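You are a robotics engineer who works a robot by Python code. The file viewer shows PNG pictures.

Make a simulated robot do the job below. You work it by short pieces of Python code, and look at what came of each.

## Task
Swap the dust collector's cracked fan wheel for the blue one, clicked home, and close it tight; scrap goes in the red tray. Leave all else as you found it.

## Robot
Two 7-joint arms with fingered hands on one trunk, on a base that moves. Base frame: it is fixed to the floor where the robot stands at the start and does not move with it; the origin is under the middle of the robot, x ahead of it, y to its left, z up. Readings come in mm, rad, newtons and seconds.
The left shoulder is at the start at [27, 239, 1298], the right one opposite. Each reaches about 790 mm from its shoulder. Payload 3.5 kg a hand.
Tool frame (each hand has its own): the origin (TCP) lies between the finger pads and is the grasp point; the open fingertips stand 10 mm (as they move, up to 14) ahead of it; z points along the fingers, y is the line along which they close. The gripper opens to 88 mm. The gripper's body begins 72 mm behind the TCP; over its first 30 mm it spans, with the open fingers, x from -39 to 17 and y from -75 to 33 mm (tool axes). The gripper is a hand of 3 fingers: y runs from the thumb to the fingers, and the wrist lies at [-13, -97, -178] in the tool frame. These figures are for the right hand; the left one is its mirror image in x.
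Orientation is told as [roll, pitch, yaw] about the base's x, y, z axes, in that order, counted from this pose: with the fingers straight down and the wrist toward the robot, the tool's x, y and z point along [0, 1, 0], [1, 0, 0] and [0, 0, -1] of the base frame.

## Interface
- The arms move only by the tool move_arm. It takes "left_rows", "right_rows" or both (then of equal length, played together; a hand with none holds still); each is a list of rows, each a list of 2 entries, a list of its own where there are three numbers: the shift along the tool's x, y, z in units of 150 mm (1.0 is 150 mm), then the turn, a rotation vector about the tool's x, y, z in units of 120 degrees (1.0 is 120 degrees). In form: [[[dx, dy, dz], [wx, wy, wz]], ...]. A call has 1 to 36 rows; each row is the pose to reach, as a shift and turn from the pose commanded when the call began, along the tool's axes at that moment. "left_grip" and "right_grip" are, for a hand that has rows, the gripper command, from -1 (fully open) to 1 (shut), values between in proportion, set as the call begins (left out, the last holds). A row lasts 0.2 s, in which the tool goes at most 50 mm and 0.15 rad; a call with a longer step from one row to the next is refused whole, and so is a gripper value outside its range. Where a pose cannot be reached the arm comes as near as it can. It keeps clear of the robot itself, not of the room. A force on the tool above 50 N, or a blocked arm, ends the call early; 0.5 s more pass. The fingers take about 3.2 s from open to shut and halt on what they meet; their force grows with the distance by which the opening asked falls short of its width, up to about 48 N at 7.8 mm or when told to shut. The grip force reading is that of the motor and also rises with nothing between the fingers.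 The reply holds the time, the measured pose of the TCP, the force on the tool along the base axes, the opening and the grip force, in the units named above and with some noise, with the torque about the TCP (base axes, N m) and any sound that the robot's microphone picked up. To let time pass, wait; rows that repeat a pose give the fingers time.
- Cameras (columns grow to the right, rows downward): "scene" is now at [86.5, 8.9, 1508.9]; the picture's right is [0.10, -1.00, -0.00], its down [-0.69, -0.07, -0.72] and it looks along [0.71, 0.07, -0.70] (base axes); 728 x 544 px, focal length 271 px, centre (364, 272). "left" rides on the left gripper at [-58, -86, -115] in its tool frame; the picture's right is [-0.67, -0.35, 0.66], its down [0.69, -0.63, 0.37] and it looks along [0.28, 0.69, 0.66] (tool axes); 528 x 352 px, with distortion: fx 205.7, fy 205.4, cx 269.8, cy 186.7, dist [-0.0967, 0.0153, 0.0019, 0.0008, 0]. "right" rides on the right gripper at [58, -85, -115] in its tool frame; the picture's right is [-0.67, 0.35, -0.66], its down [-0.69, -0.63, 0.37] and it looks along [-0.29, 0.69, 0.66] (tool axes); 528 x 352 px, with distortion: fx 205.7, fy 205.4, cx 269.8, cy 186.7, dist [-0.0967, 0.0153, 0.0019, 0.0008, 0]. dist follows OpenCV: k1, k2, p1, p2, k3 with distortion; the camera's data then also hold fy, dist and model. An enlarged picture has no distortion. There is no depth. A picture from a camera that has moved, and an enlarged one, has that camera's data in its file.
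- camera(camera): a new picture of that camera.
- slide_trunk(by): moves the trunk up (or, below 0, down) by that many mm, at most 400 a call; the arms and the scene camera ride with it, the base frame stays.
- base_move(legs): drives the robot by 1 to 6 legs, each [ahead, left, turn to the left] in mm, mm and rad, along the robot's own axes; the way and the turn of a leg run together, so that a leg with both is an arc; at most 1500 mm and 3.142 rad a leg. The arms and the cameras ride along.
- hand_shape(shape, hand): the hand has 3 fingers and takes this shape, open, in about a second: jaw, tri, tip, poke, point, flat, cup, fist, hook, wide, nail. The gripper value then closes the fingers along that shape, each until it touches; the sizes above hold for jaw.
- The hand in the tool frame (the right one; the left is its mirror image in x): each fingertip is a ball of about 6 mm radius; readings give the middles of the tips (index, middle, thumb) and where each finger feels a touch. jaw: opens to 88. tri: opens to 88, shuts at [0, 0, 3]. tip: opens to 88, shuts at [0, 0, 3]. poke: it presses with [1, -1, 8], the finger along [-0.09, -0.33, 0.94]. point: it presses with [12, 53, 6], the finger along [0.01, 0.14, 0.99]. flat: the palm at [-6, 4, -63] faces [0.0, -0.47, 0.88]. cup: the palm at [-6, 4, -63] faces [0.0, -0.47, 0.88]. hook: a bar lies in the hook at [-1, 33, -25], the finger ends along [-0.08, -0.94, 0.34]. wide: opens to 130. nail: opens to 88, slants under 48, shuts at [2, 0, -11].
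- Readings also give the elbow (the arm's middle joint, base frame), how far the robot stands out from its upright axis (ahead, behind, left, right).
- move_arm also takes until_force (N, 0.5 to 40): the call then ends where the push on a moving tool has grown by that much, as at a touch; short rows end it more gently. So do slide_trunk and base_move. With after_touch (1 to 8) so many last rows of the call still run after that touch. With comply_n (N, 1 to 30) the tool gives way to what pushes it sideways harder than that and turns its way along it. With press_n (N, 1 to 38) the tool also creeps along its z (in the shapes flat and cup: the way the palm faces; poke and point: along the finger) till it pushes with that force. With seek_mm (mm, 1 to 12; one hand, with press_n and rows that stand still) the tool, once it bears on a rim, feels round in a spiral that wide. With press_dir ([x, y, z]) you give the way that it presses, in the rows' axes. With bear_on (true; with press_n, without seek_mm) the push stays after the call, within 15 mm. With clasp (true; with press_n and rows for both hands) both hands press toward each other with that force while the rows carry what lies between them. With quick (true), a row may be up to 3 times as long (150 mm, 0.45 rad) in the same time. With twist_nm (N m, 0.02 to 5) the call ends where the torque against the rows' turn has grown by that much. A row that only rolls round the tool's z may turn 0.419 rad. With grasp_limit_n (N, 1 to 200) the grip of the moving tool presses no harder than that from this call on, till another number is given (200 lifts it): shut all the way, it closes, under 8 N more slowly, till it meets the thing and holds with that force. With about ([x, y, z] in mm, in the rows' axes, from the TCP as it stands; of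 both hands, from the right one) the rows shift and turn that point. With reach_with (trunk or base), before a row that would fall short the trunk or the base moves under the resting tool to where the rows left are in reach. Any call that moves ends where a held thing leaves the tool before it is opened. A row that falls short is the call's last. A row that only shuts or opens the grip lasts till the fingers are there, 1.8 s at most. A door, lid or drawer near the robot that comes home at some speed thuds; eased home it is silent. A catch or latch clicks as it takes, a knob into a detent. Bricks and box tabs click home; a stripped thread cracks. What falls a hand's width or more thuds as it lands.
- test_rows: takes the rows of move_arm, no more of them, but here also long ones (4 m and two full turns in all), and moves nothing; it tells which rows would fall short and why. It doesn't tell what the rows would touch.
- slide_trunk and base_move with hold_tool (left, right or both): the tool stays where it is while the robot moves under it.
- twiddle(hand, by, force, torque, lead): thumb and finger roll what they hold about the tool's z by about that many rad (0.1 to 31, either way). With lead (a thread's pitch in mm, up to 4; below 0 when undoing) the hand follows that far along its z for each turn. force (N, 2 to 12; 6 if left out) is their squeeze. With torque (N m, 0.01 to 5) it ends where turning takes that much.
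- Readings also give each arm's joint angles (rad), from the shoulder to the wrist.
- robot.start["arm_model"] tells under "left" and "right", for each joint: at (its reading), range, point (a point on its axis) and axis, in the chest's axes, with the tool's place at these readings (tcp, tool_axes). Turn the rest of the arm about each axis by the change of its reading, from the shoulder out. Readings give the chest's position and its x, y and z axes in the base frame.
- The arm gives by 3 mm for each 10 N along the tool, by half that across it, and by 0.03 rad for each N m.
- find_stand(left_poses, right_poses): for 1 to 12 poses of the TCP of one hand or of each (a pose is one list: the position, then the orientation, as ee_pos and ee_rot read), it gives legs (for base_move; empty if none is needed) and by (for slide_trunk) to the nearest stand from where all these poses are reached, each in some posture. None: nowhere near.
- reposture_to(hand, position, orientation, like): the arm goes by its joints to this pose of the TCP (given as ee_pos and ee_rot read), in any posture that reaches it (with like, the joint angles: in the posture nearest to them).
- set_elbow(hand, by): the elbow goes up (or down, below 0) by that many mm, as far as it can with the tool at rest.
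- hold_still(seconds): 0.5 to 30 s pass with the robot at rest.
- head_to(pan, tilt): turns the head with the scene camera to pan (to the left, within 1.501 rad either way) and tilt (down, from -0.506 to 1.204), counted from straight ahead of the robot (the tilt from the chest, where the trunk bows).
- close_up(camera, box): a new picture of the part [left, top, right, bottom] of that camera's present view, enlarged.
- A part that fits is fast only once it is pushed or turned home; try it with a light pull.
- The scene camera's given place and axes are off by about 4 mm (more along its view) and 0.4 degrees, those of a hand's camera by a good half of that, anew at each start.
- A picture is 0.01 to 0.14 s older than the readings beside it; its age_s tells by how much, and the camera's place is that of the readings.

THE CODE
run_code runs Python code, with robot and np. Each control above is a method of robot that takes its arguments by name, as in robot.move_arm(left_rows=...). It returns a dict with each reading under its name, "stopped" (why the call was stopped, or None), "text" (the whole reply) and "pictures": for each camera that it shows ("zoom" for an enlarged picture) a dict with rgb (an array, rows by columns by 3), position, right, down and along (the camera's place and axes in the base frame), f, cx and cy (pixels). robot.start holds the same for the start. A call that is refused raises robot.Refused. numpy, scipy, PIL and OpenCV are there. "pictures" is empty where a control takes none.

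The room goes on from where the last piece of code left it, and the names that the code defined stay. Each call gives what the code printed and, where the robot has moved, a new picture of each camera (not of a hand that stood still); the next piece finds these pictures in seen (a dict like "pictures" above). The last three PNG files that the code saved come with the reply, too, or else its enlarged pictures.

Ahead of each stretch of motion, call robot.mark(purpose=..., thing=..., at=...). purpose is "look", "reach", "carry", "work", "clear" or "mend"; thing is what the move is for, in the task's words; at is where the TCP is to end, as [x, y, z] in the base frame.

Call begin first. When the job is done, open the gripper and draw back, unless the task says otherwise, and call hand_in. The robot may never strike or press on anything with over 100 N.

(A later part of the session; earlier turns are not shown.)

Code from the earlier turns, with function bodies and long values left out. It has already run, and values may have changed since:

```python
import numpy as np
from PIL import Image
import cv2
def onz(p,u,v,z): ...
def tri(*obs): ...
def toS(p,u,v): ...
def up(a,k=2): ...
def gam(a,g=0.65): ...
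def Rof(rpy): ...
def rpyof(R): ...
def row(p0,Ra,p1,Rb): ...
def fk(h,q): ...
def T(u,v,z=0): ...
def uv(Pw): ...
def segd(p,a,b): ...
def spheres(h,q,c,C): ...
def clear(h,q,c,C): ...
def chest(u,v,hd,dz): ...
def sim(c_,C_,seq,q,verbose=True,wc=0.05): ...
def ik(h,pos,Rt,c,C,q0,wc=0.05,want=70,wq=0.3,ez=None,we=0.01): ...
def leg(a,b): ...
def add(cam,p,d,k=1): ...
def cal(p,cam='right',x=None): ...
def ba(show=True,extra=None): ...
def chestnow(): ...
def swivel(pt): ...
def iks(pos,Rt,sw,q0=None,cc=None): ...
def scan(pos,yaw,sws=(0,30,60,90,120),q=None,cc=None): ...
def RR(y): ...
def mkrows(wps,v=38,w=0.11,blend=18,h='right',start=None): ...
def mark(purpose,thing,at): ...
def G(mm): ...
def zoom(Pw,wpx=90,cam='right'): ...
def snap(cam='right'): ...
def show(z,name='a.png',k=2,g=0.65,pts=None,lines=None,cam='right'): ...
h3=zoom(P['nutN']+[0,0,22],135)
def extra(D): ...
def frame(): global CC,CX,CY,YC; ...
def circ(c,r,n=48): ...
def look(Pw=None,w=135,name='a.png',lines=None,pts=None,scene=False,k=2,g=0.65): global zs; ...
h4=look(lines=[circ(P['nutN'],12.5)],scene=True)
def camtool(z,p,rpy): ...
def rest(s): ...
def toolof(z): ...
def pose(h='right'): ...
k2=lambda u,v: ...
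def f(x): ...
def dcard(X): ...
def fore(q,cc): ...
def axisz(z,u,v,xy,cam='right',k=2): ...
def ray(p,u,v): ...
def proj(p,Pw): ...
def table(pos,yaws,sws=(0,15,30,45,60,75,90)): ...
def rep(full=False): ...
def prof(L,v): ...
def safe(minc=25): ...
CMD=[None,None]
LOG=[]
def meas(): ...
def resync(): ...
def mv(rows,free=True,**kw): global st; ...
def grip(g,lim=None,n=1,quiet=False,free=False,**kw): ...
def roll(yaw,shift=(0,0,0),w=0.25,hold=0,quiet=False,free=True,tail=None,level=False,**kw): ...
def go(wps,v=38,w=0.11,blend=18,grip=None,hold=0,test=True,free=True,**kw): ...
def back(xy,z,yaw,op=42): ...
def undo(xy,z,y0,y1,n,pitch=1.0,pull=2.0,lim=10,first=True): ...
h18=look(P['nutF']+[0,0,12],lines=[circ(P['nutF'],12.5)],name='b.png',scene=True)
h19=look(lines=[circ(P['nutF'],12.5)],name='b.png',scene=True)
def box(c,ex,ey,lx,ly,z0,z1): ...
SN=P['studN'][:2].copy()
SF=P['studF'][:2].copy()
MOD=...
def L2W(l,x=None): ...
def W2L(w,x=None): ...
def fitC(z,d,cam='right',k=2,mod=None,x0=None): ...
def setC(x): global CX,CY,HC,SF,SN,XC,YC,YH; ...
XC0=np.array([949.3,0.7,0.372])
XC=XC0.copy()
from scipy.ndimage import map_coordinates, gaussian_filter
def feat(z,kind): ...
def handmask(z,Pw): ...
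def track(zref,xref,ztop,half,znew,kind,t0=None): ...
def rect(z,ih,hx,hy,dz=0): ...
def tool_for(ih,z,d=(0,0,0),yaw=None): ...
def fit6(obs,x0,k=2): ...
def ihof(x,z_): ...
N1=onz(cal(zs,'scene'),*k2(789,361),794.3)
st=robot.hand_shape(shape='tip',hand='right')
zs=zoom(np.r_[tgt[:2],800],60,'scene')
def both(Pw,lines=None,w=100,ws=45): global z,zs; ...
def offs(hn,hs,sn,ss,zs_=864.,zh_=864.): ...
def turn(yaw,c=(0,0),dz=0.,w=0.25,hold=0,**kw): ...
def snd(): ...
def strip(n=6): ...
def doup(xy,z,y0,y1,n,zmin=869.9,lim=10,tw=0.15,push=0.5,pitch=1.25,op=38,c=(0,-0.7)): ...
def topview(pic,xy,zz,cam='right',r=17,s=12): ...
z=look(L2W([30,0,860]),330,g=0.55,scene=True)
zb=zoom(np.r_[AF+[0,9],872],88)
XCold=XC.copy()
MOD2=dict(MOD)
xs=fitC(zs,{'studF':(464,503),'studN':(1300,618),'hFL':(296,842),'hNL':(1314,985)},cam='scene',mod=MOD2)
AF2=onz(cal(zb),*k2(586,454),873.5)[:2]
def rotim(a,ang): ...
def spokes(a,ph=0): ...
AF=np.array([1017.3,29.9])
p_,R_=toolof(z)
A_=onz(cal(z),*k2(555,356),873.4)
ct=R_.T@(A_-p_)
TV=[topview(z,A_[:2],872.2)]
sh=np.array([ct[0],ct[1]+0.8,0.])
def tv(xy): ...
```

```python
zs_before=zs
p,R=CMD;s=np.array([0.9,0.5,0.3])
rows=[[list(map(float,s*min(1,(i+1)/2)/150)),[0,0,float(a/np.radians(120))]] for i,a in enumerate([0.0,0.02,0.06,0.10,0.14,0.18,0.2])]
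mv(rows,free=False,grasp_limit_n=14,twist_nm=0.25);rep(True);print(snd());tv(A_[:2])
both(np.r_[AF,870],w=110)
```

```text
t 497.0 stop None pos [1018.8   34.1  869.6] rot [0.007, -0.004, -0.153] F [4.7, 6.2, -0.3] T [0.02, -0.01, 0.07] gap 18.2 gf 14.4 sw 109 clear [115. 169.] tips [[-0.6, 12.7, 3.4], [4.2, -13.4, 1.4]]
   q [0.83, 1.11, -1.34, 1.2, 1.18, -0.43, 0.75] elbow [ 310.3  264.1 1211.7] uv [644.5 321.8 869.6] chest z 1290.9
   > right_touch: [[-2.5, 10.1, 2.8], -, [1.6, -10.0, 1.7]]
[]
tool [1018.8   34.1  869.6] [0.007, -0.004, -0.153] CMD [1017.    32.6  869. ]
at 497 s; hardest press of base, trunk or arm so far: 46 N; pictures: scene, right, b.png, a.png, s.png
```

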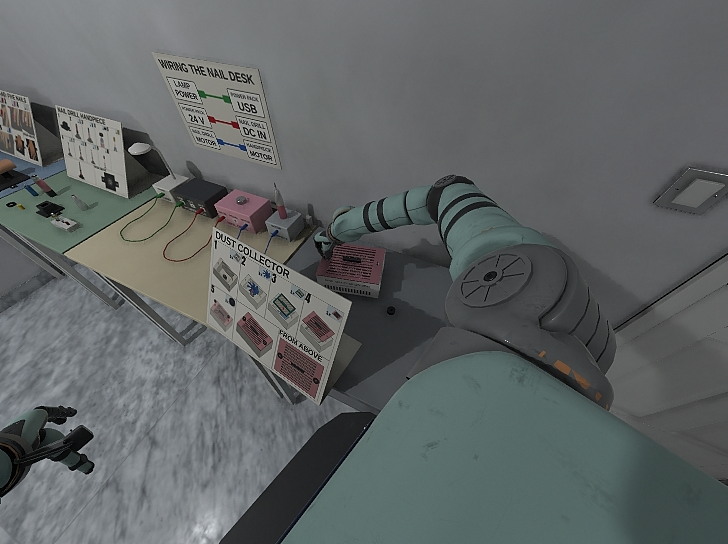

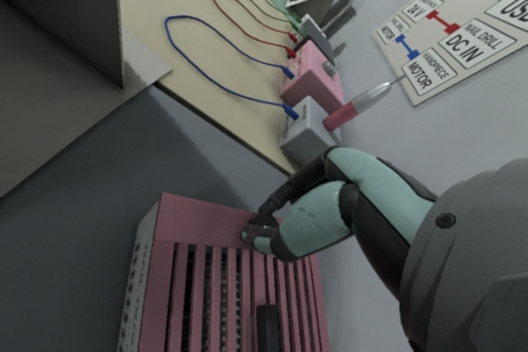

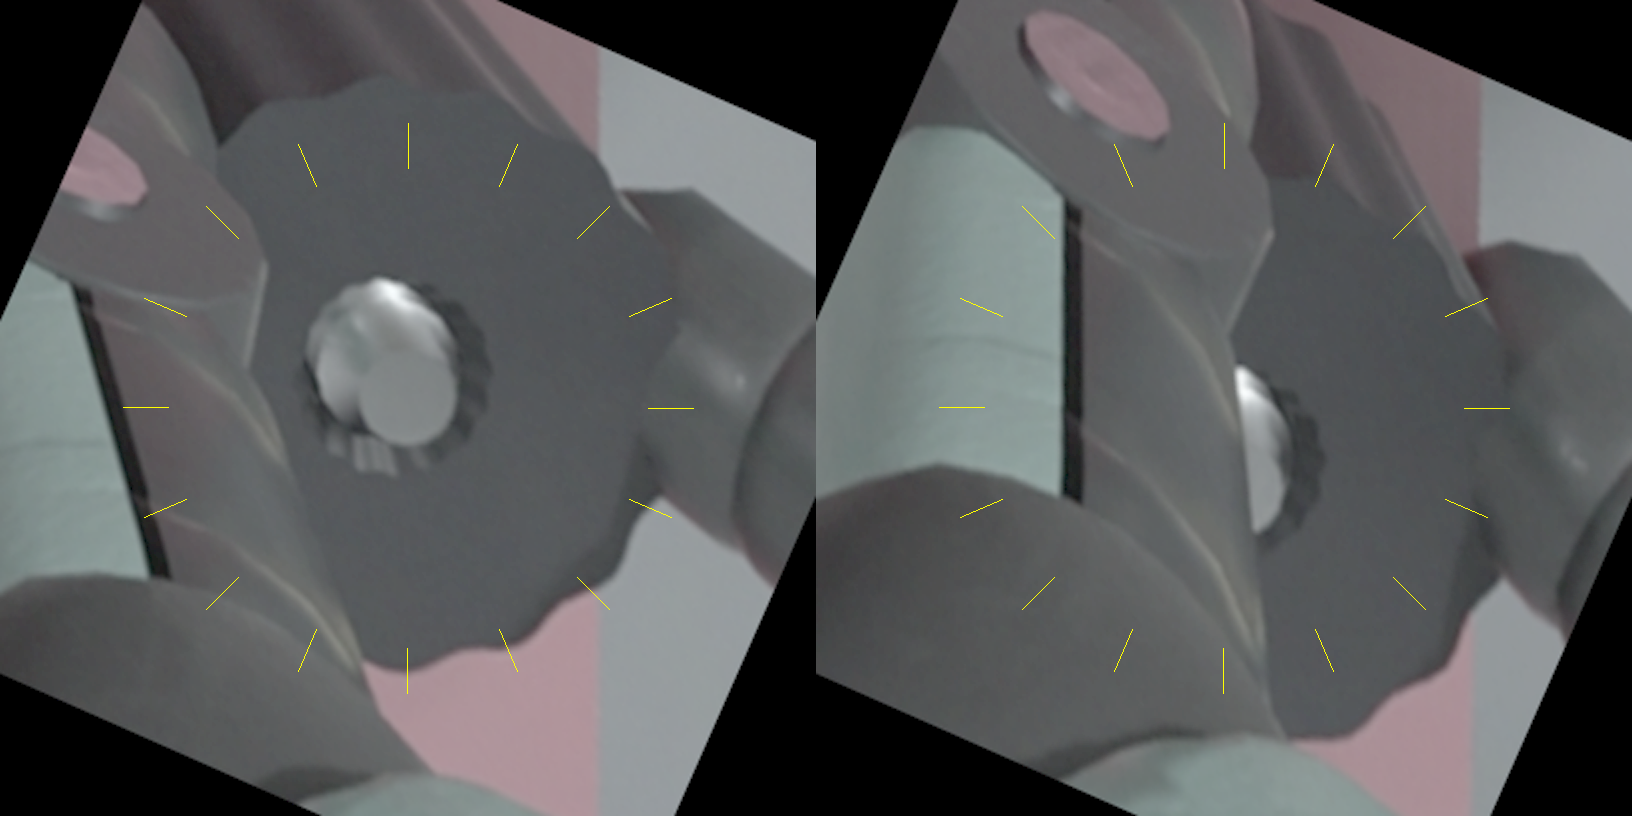

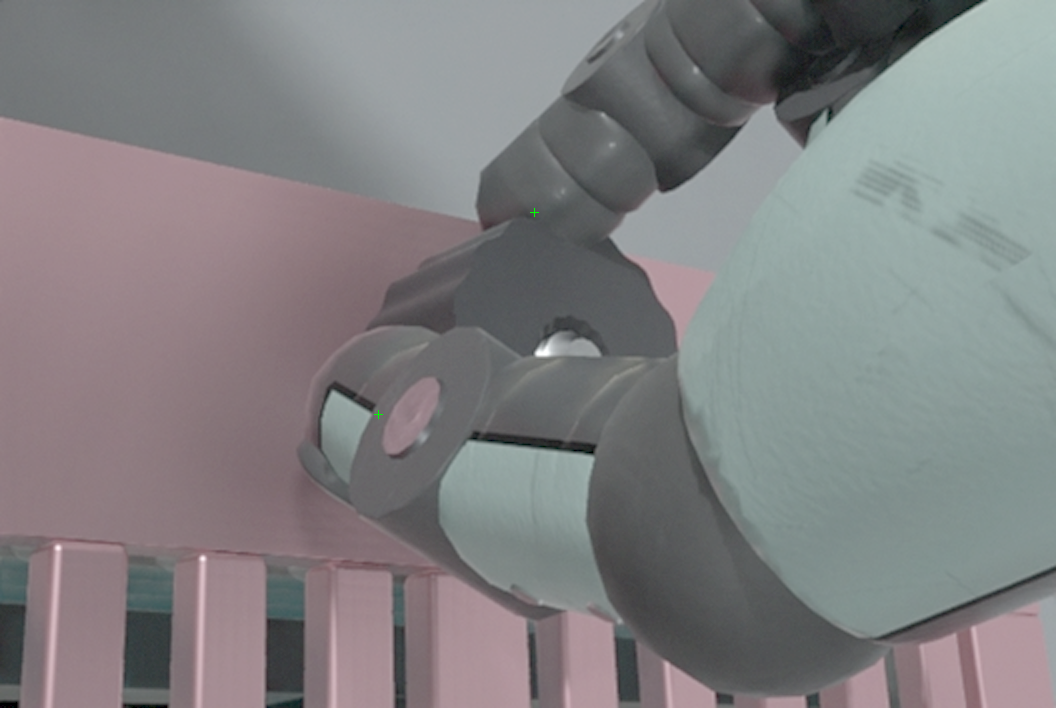

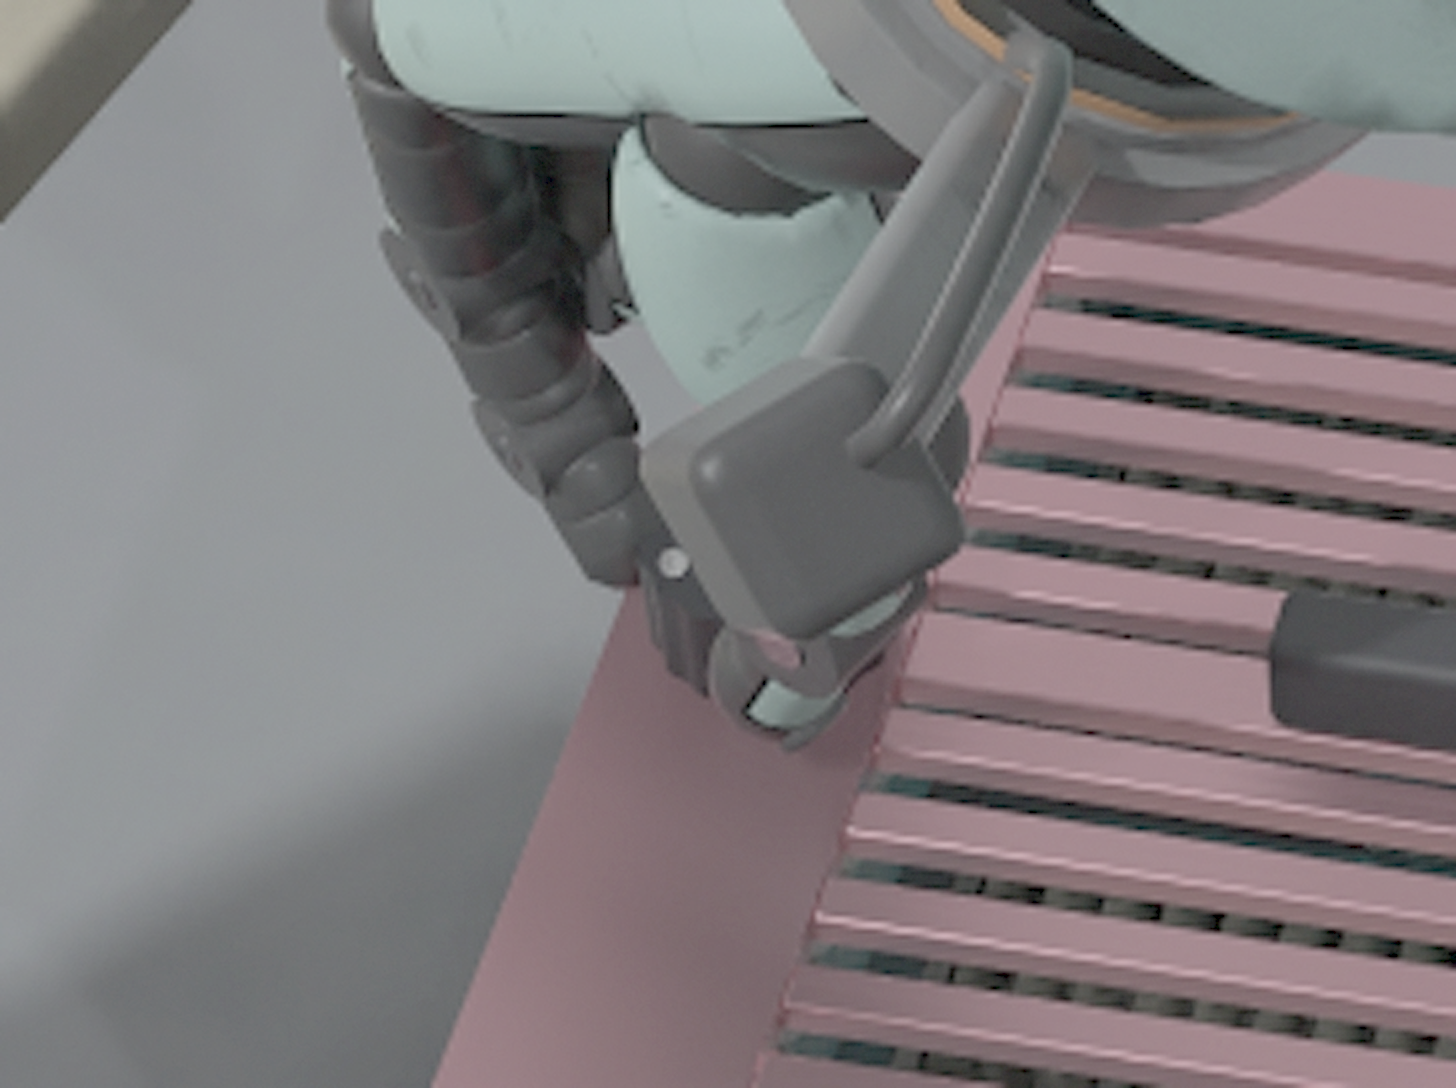

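```python
mark('clear','thumb nut',np.r_[AF,900])
grip(G(42),lim=10,free=True);safe()
go([(CMD[0]+[0,0,14],None),(np.r_[CMD[0][:2],905]+[-25,-8,0],0.2)],v=20,w=0.11,blend=6);safe()
z=look(L2W([60,0,860]),330,g=0.55,scene=True)
zb=zoom(np.r_[AF,872],88);show(zb,'b.png',g=0.5)
prev=None
for L in LOG:
    if prev is not None and L[0]<260 and abs(L[1]-prev[1])>0.1: print(round(L[0],1),round(prev[1],2),round(L[1],2),L[-1],end=' | ')
    prev=L
print()
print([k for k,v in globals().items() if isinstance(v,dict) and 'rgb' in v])
```

```text
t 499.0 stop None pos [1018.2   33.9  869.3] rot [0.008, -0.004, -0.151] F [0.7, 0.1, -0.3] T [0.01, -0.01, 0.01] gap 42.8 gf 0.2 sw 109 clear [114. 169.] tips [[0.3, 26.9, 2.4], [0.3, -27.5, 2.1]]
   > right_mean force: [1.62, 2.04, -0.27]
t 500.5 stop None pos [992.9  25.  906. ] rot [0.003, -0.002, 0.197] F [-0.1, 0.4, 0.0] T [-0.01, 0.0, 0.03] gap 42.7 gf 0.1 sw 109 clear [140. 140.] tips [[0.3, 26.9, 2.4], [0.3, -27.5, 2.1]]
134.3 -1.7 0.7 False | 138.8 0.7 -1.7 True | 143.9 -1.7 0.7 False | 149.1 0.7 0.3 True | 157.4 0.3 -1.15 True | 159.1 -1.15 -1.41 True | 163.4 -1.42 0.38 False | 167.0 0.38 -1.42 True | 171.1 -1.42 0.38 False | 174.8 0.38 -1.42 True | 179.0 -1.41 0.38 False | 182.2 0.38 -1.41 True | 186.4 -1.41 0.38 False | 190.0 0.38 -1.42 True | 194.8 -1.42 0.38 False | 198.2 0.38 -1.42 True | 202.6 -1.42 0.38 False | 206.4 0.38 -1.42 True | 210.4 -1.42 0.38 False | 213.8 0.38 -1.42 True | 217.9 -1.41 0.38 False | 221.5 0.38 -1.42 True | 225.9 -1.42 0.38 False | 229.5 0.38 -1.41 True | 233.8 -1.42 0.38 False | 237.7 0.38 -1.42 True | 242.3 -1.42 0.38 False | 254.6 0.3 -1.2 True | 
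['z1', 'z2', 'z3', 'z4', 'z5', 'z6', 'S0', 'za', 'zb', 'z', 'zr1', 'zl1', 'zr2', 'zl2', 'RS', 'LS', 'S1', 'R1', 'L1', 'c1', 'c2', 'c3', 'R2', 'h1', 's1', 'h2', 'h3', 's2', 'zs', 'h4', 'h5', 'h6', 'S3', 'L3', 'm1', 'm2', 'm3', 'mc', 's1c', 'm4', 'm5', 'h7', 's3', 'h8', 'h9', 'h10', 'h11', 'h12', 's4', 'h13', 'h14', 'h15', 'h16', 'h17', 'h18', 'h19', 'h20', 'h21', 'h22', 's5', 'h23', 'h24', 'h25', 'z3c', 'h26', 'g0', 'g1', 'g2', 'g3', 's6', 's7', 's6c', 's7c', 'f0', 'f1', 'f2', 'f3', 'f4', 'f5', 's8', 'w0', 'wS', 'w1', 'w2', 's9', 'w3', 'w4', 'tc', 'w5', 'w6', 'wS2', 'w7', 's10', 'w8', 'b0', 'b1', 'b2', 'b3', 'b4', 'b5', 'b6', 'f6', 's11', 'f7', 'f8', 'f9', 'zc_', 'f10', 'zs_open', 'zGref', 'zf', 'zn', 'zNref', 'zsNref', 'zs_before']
at 501 s; hardest press of base, trunk or arm so far: 46 N; pictures: scene, right, a.png, s.png, b.png
```

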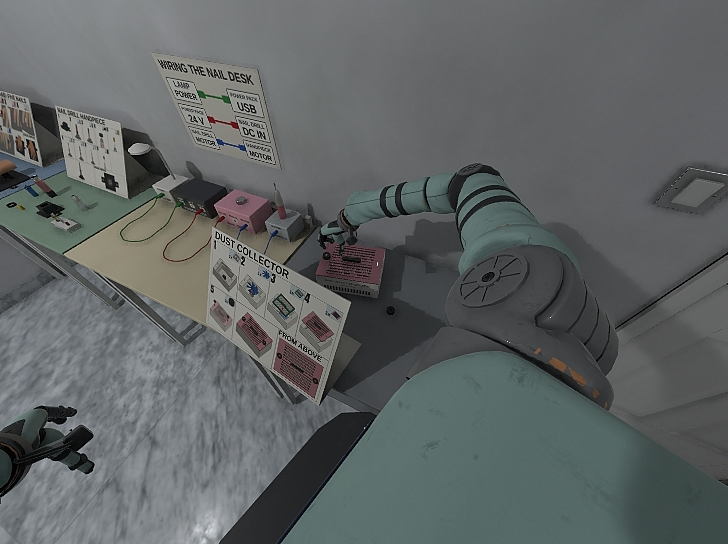

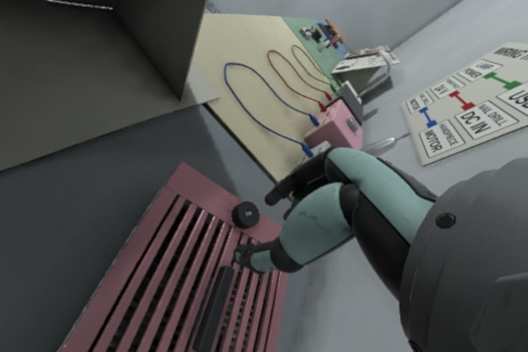

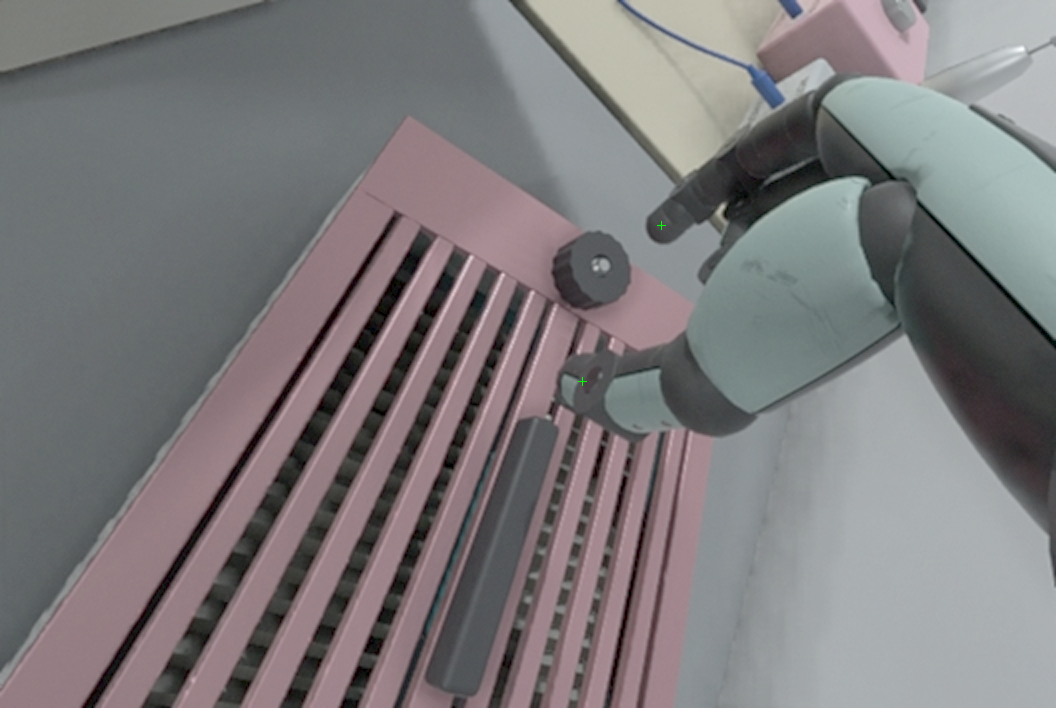

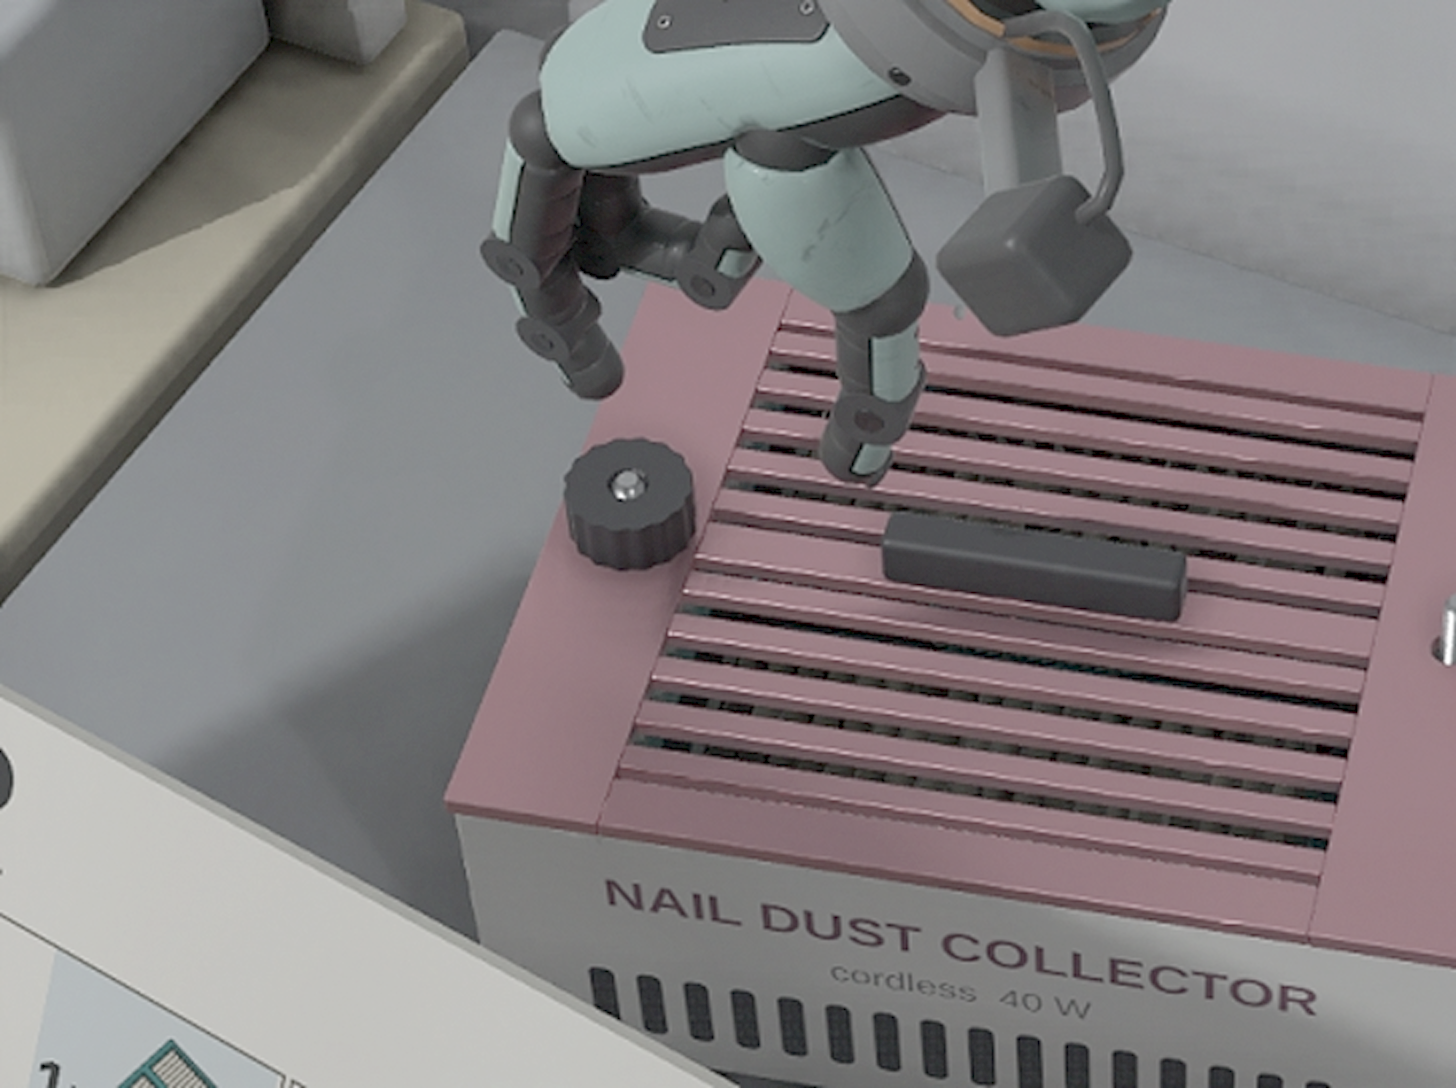

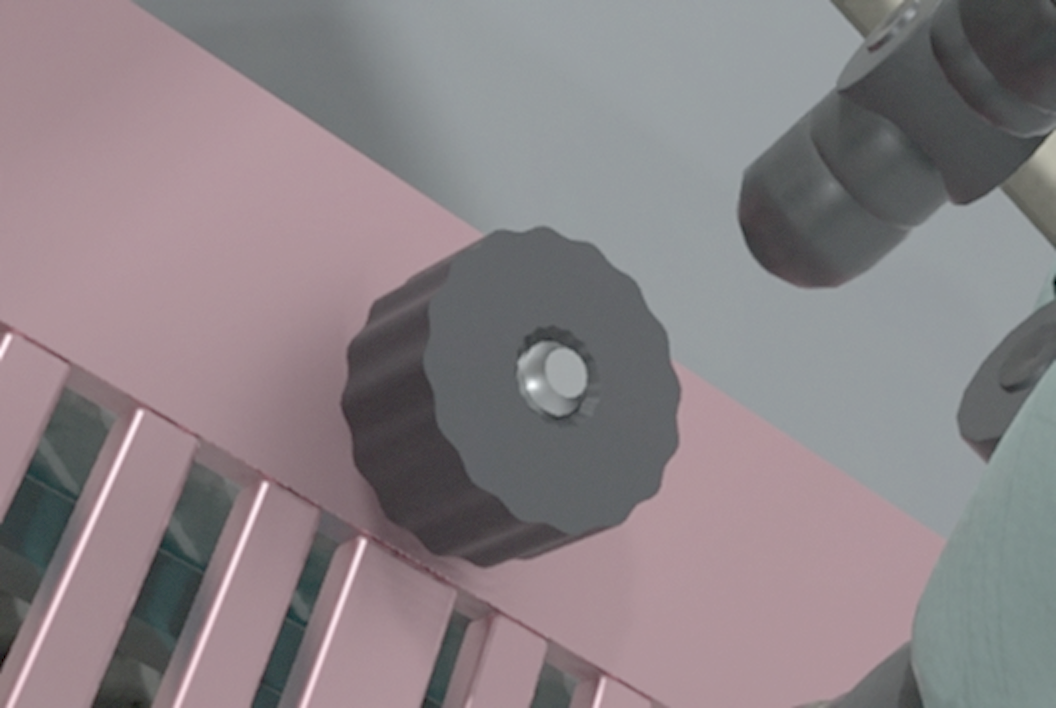

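```python
zF_final=zb
for k in ['h%d'%i for i in range(1,27)]:
    v=globals()[k];p,R=toolof(v);print(k,p,round(rpyof(R)[2],2),round(v['f']),v['rgb'].shape[:2])
print(L2W(MOD['studF'],XC0),L2W(MOD['studN'],XC0))
ims=[cv2.putText(gam(cv2.resize(globals()['h%d'%i]['rgb'],(264,176),interpolation=cv2.INTER_AREA),0.6).copy(),str(i),(5,20),0,0.7,(255,255,0),2) for i in range(1,27)]+[np.zeros((176,264,3),np.uint8)]*4
Image.fromarray(np.vstack([np.hstack(ims[i*6:i*6+6]) for i in range(5)])).save('a.png')
```

```text
h1 [ 798.7   19.4 1072. ] -0.3 536 (354, 528)
h2 [870.  -29.1 909.1] -0.3 284 (354, 528)
h3 [870.  -29.1 909.1] -0.3 782 (354, 528)
h4 [872.  -29.1 869.4] -0.3 786 (354, 528)
h5 [871.8 -29.2 869.4] -0.3 259 (354, 528)
h6 [872.8 -30.4 873.3] -2.45 784 (354, 528)
h7 [871.5 -29.6 904.7] -2.3 777 (354, 528)
h8 [871.5 -29.6 904.7] -2.3 372 (354, 528)
h9 [872.2 -29.2 870.2] -1.71 785 (354, 528)
h10 [872.1 -29.8 871.6] 0.61 785 (354, 528)
h11 [872.1 -29.8 871.6] 0.61 286 (354, 528)
h12 [872.6 -28.4 873.1] 0.7 785 (354, 528)
h13 [873.5 -30.9 881.1] 0.7 785 (354, 528)
h14 [871.8 -27.8 872.6] 0.7 785 (354, 528)
h15 [871.3 -27.  876.7] 0.7 785 (354, 528)
h16 [764.6  45.1 791.1] 0.3 785 (354, 528)
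h17 [764.5  45.2 791.1] 0.3 785 (354, 528)
h18 [1026.5   32.4  898.1] -1.15 782 (354, 528)
h19 [1026.3   30.3  869.9] 0.38 785 (354, 528)
h20 [1026.    32.2  873.1] 0.38 785 (354, 528)
h21 [1025.9   32.1  877. ] 0.38 785 (354, 528)
h22 [746.   97.8 793.4] 0.3 785 (354, 528)
h23 [746.   97.8 793.2] 0.3 785 (354, 528)
h24 [949.    1.2 907.8] -1.2 512 (354, 528)
h25 [949.    1.2 907.8] -1.2 274 (354, 528)
h26 [948.5   2.3 868.3] -1.21 703 (354, 528)
[1026.2   30.7  872.6] [872.4 -29.3 872.6]
at 501 s; hardest press of base, trunk or arm so far: 46 N; pictures: a.png
```

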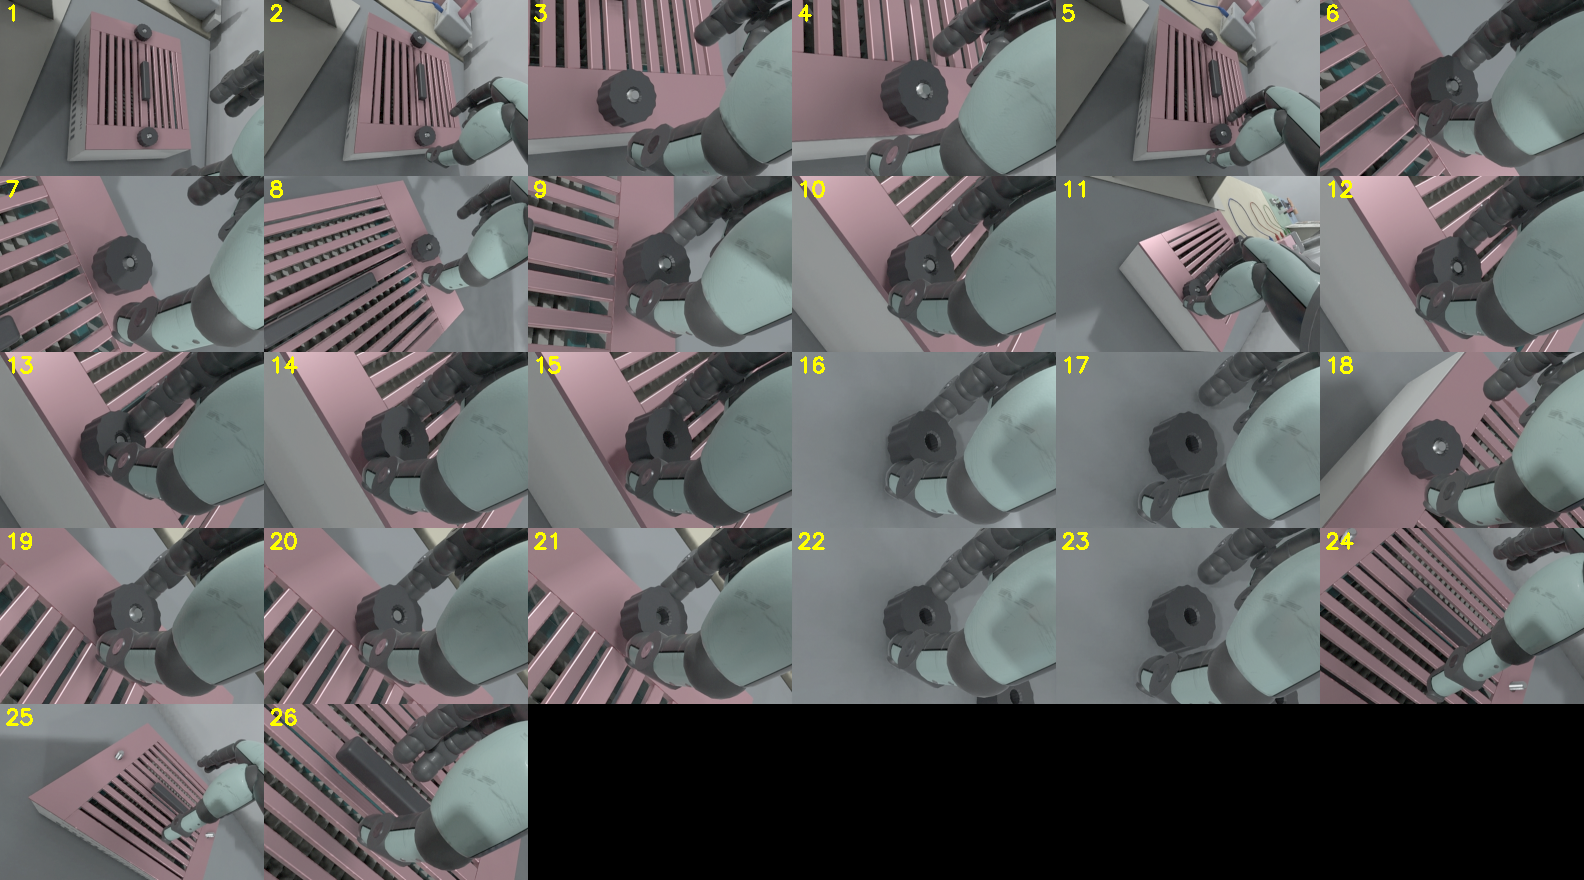

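```python
from scipy.optimize import minimize
def tview(pic,xy,zz=872.2,r=15,s=20):
    c=cal(pic);d=np.r_[xy,zz]-c['position'];el=np.arctan2(-d[2],np.hypot(d[0],d[1]));a=d[:2]/np.hypot(d[0],d[1]);b=np.array([-a[1],a[0]])
    g=np.arange(-r,r,1/s);gx,gy=np.meshgrid(g,-g);P=xy+gx.ravel()[:,None]*a+gy.ravel()[:,None]*b
    u=proj(c,np.c_[P,np.full(len(P),zz)])
    im=np.stack([map_coordinates(pic['rgb'][:,:,ch].astype(float),[u[:,1],u[:,0]],order=3).reshape(gx.shape) for ch in range(3)],2).clip(0,255)
    return im,el,np.arctan2(a[1],a[0])
def ring(im,c0,r0,amp=0,ph0=0,s=20,r=15,mask=None):
    L=np.log(im+6);G_=np.sqrt(sum(gaussian_filter(L[:,:,k],2.0,order=o)**2 for k in range(3) for o in((0,1),(1,0))));G_=np.sqrt(G_)
    th=np.linspace(0,2*np.pi,360,endpoint=False)
    if mask is not None: th=th[mask(th)]
    def pts(x):
        rr=x[2]+amp*np.cos(16*(th-x[3]/10));return (r-(x[1]+rr*np.sin(th)))*s,(r+x[0]+rr*np.cos(th))*s
    f=lambda x:-map_coordinates(G_,pts(x),order=1).mean()
    best=min(([c0[0]+a,c0[1]+b,r0,p] for a in np.arange(-1.2,1.3,0.15) for b in np.arange(-1.2,1.3,0.15) for p in (np.arange(0,3.9,0.5) if amp else [0])),key=f)
    x=minimize(f,best,method='Nelder-Mead',options=dict(initial_simplex=np.vstack([best,np.array(best)+0.1*np.eye(4)]),xatol=1e-3,fatol=1e-7)).x
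    return x,pts(x)
def protr(pic,uvs,yawC):
    xy=onz(cal(pic),*uvs,872.2)[:2];im,el,az=tview(pic,xy)
    xs_,ps=ring(im,(0,0),2.0);xo,po=ring(im,(xs_[0]-1.1,xs_[1]),12.2,0.22);xc,pc=ring(im,xo[:2],4.05)
    o=gam(im.astype(np.uint8),0.5).copy()
    for P in (ps,po,pc):
        for v,u in list(zip(*P))[::6]: o[int(round(v)),int(round(u))]=(255,255,0)
    print('el',round(np.degrees(el),1),'stud',xs_[:3].round(2).tolist(),'outer',xo[:3].round(2).tolist(),'cham',xc[:3].round(2).tolist(),'protr',round((xs_[0]-xo[0])*np.tan(el),3),round((xs_[0]-xc[0])*np.tan(el),3),'phase',round(np.degrees(xo[3]/10+az-yawC)%22.5,1))
    return o[40:560,40:560]
o=[protr(h3,(210,191),XC0[2]),protr(h4,(268,180),XC0[2]),protr(h18,(244,191),XC0[2]),protr(h19,(274,170),XC0[2]),protr(zF_final,(283,186),XC[2])]
Image.fromarray(np.vstack([np.hstack(o[:3]),np.hstack(o[3:]+[o[0]*0])])).save('a.png')
```

```text
el 55.5 stud [1.2, -0.21, 2.07] outer [0.29, -0.23, 12.36] cham [0.44, -0.24, 4.07] protr 1.328 1.104 phase 0.0
el 47.6 stud [0.21, 0.1, 2.04] outer [-0.9, 0.11, 12.26] cham [-0.8, 0.09, 4.07] protr 1.211 1.103 phase 22.5
el 53.1 stud [0.05, 0.46, 2.06] outer [-0.8, 0.42, 12.3] cham [-0.71, 0.45, 4.07] protr 1.135 1.007 phase 21.5
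el 47.3 stud [0.36, -0.4, 2.06] outer [-0.21, -0.32, 12.31] cham [-0.08, -0.13, 3.85] protr 0.617 0.466 phase 19.1
el 49.6 stud [-0.0, 0.04, 2.06] outer [-1.06, 0.07, 12.39] cham [-0.92, 0.07, 4.05] protr 1.247 1.078 phase 1.9
at 501 s; hardest press of base, trunk or arm so far: 46 N; pictures: a.png
```

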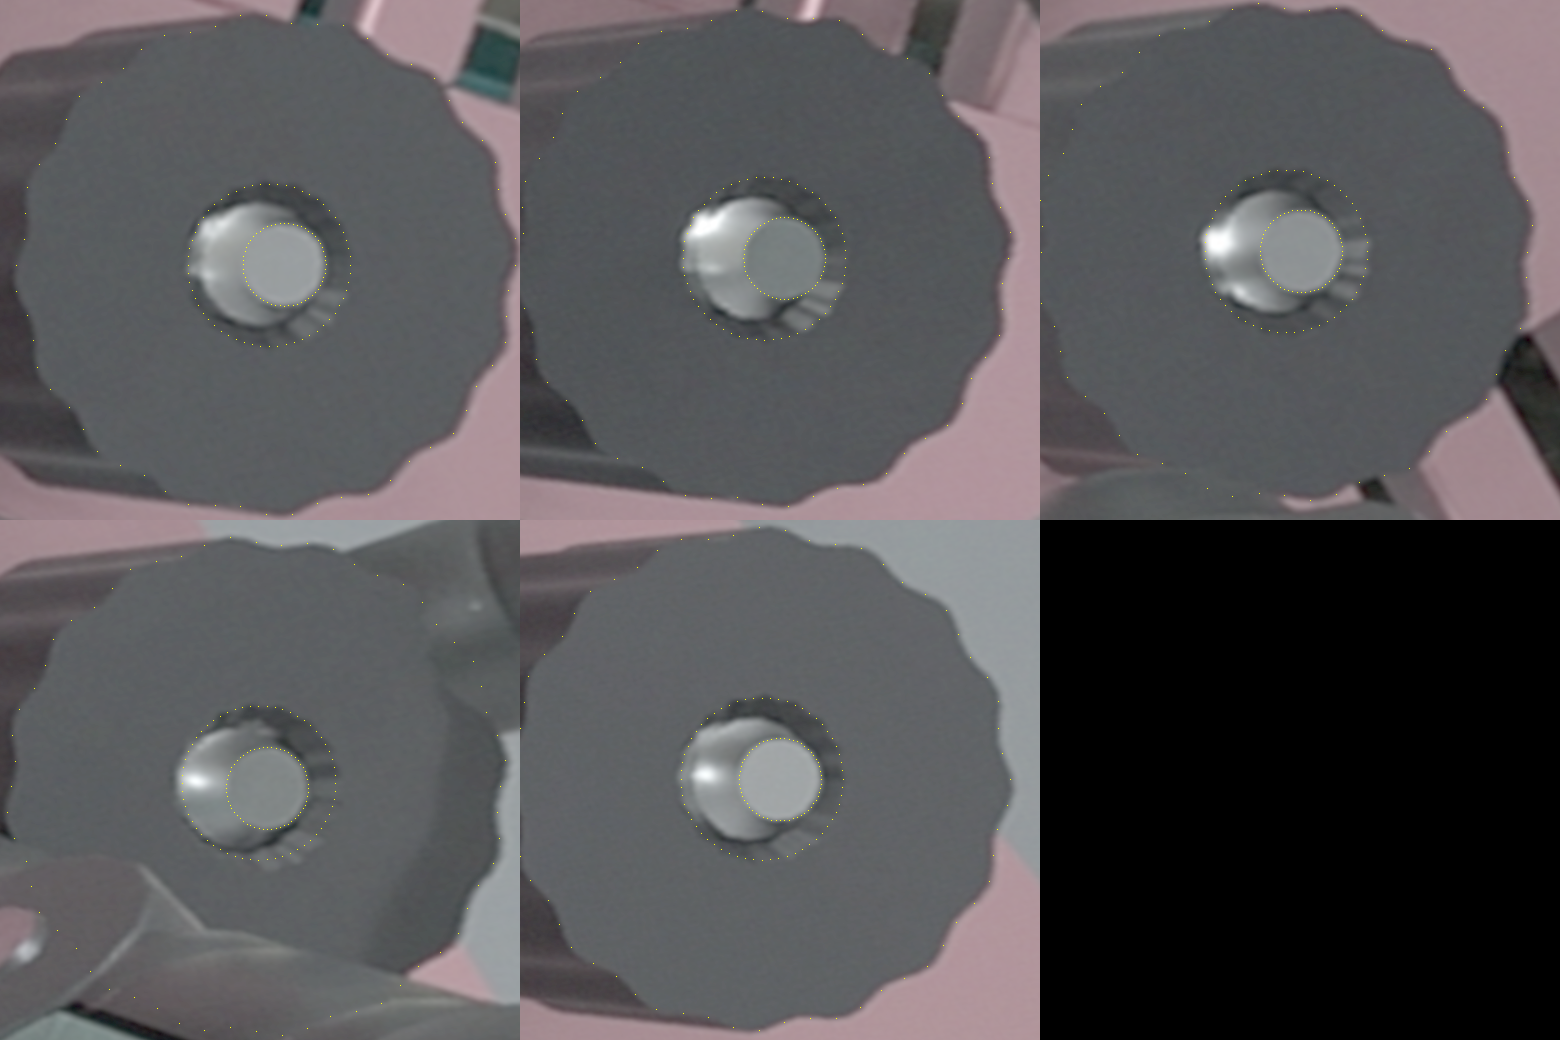

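```python
N1m=np.r_[N1[:2]+[-0.8,1.0],792.3]
mark('reach','thumb nut',N1m)
go([(T(470,320,905),0.35),(T(400,275,870),0.5),(N1m+[0,0,26],0.5)],v=38,w=0.11,blend=14);safe();rep(True)
z=look(N1m,120,lines=[circ(np.r_[N1m[:2],794.3],12.5)],g=0.5)
snap('scene');zs=zoom(L2W([0,0,860]),90,'scene');show(zs,'s.png',cam='scene')
```

```text
t 502.9 stop None pos [760.1  44.5 818. ] rot [-0.0, -0.002, 0.495] F [-0.4, 0.0, -0.2] T [0.01, 0.04, 0.0] gap 42.7 gf 0.0 sw 120 clear [111. 169.] tips [[0.3, 26.9, 2.4], [0.3, -27.5, 2.1]]
t 502.9 stop None pos [760.1  44.5 818. ] rot [-0.0, -0.002, 0.495] F [-0.4, 0.0, -0.2] T [0.01, 0.04, 0.0] gap 42.7 gf 0.0 sw 120 clear [111. 169.] tips [[0.3, 26.9, 2.4], [0.3, -27.5, 2.1]]
   q [-0.11, 1.36, -0.71, 1.59, 2.34, -0.35, -1.25] elbow [ 118.1  265.  1209.7] uv [391.  268.8 818. ] chest z 1292.6
at 503 s; hardest press of base, trunk or arm so far: 46 N; pictures: scene, right, a.png, s.png
```

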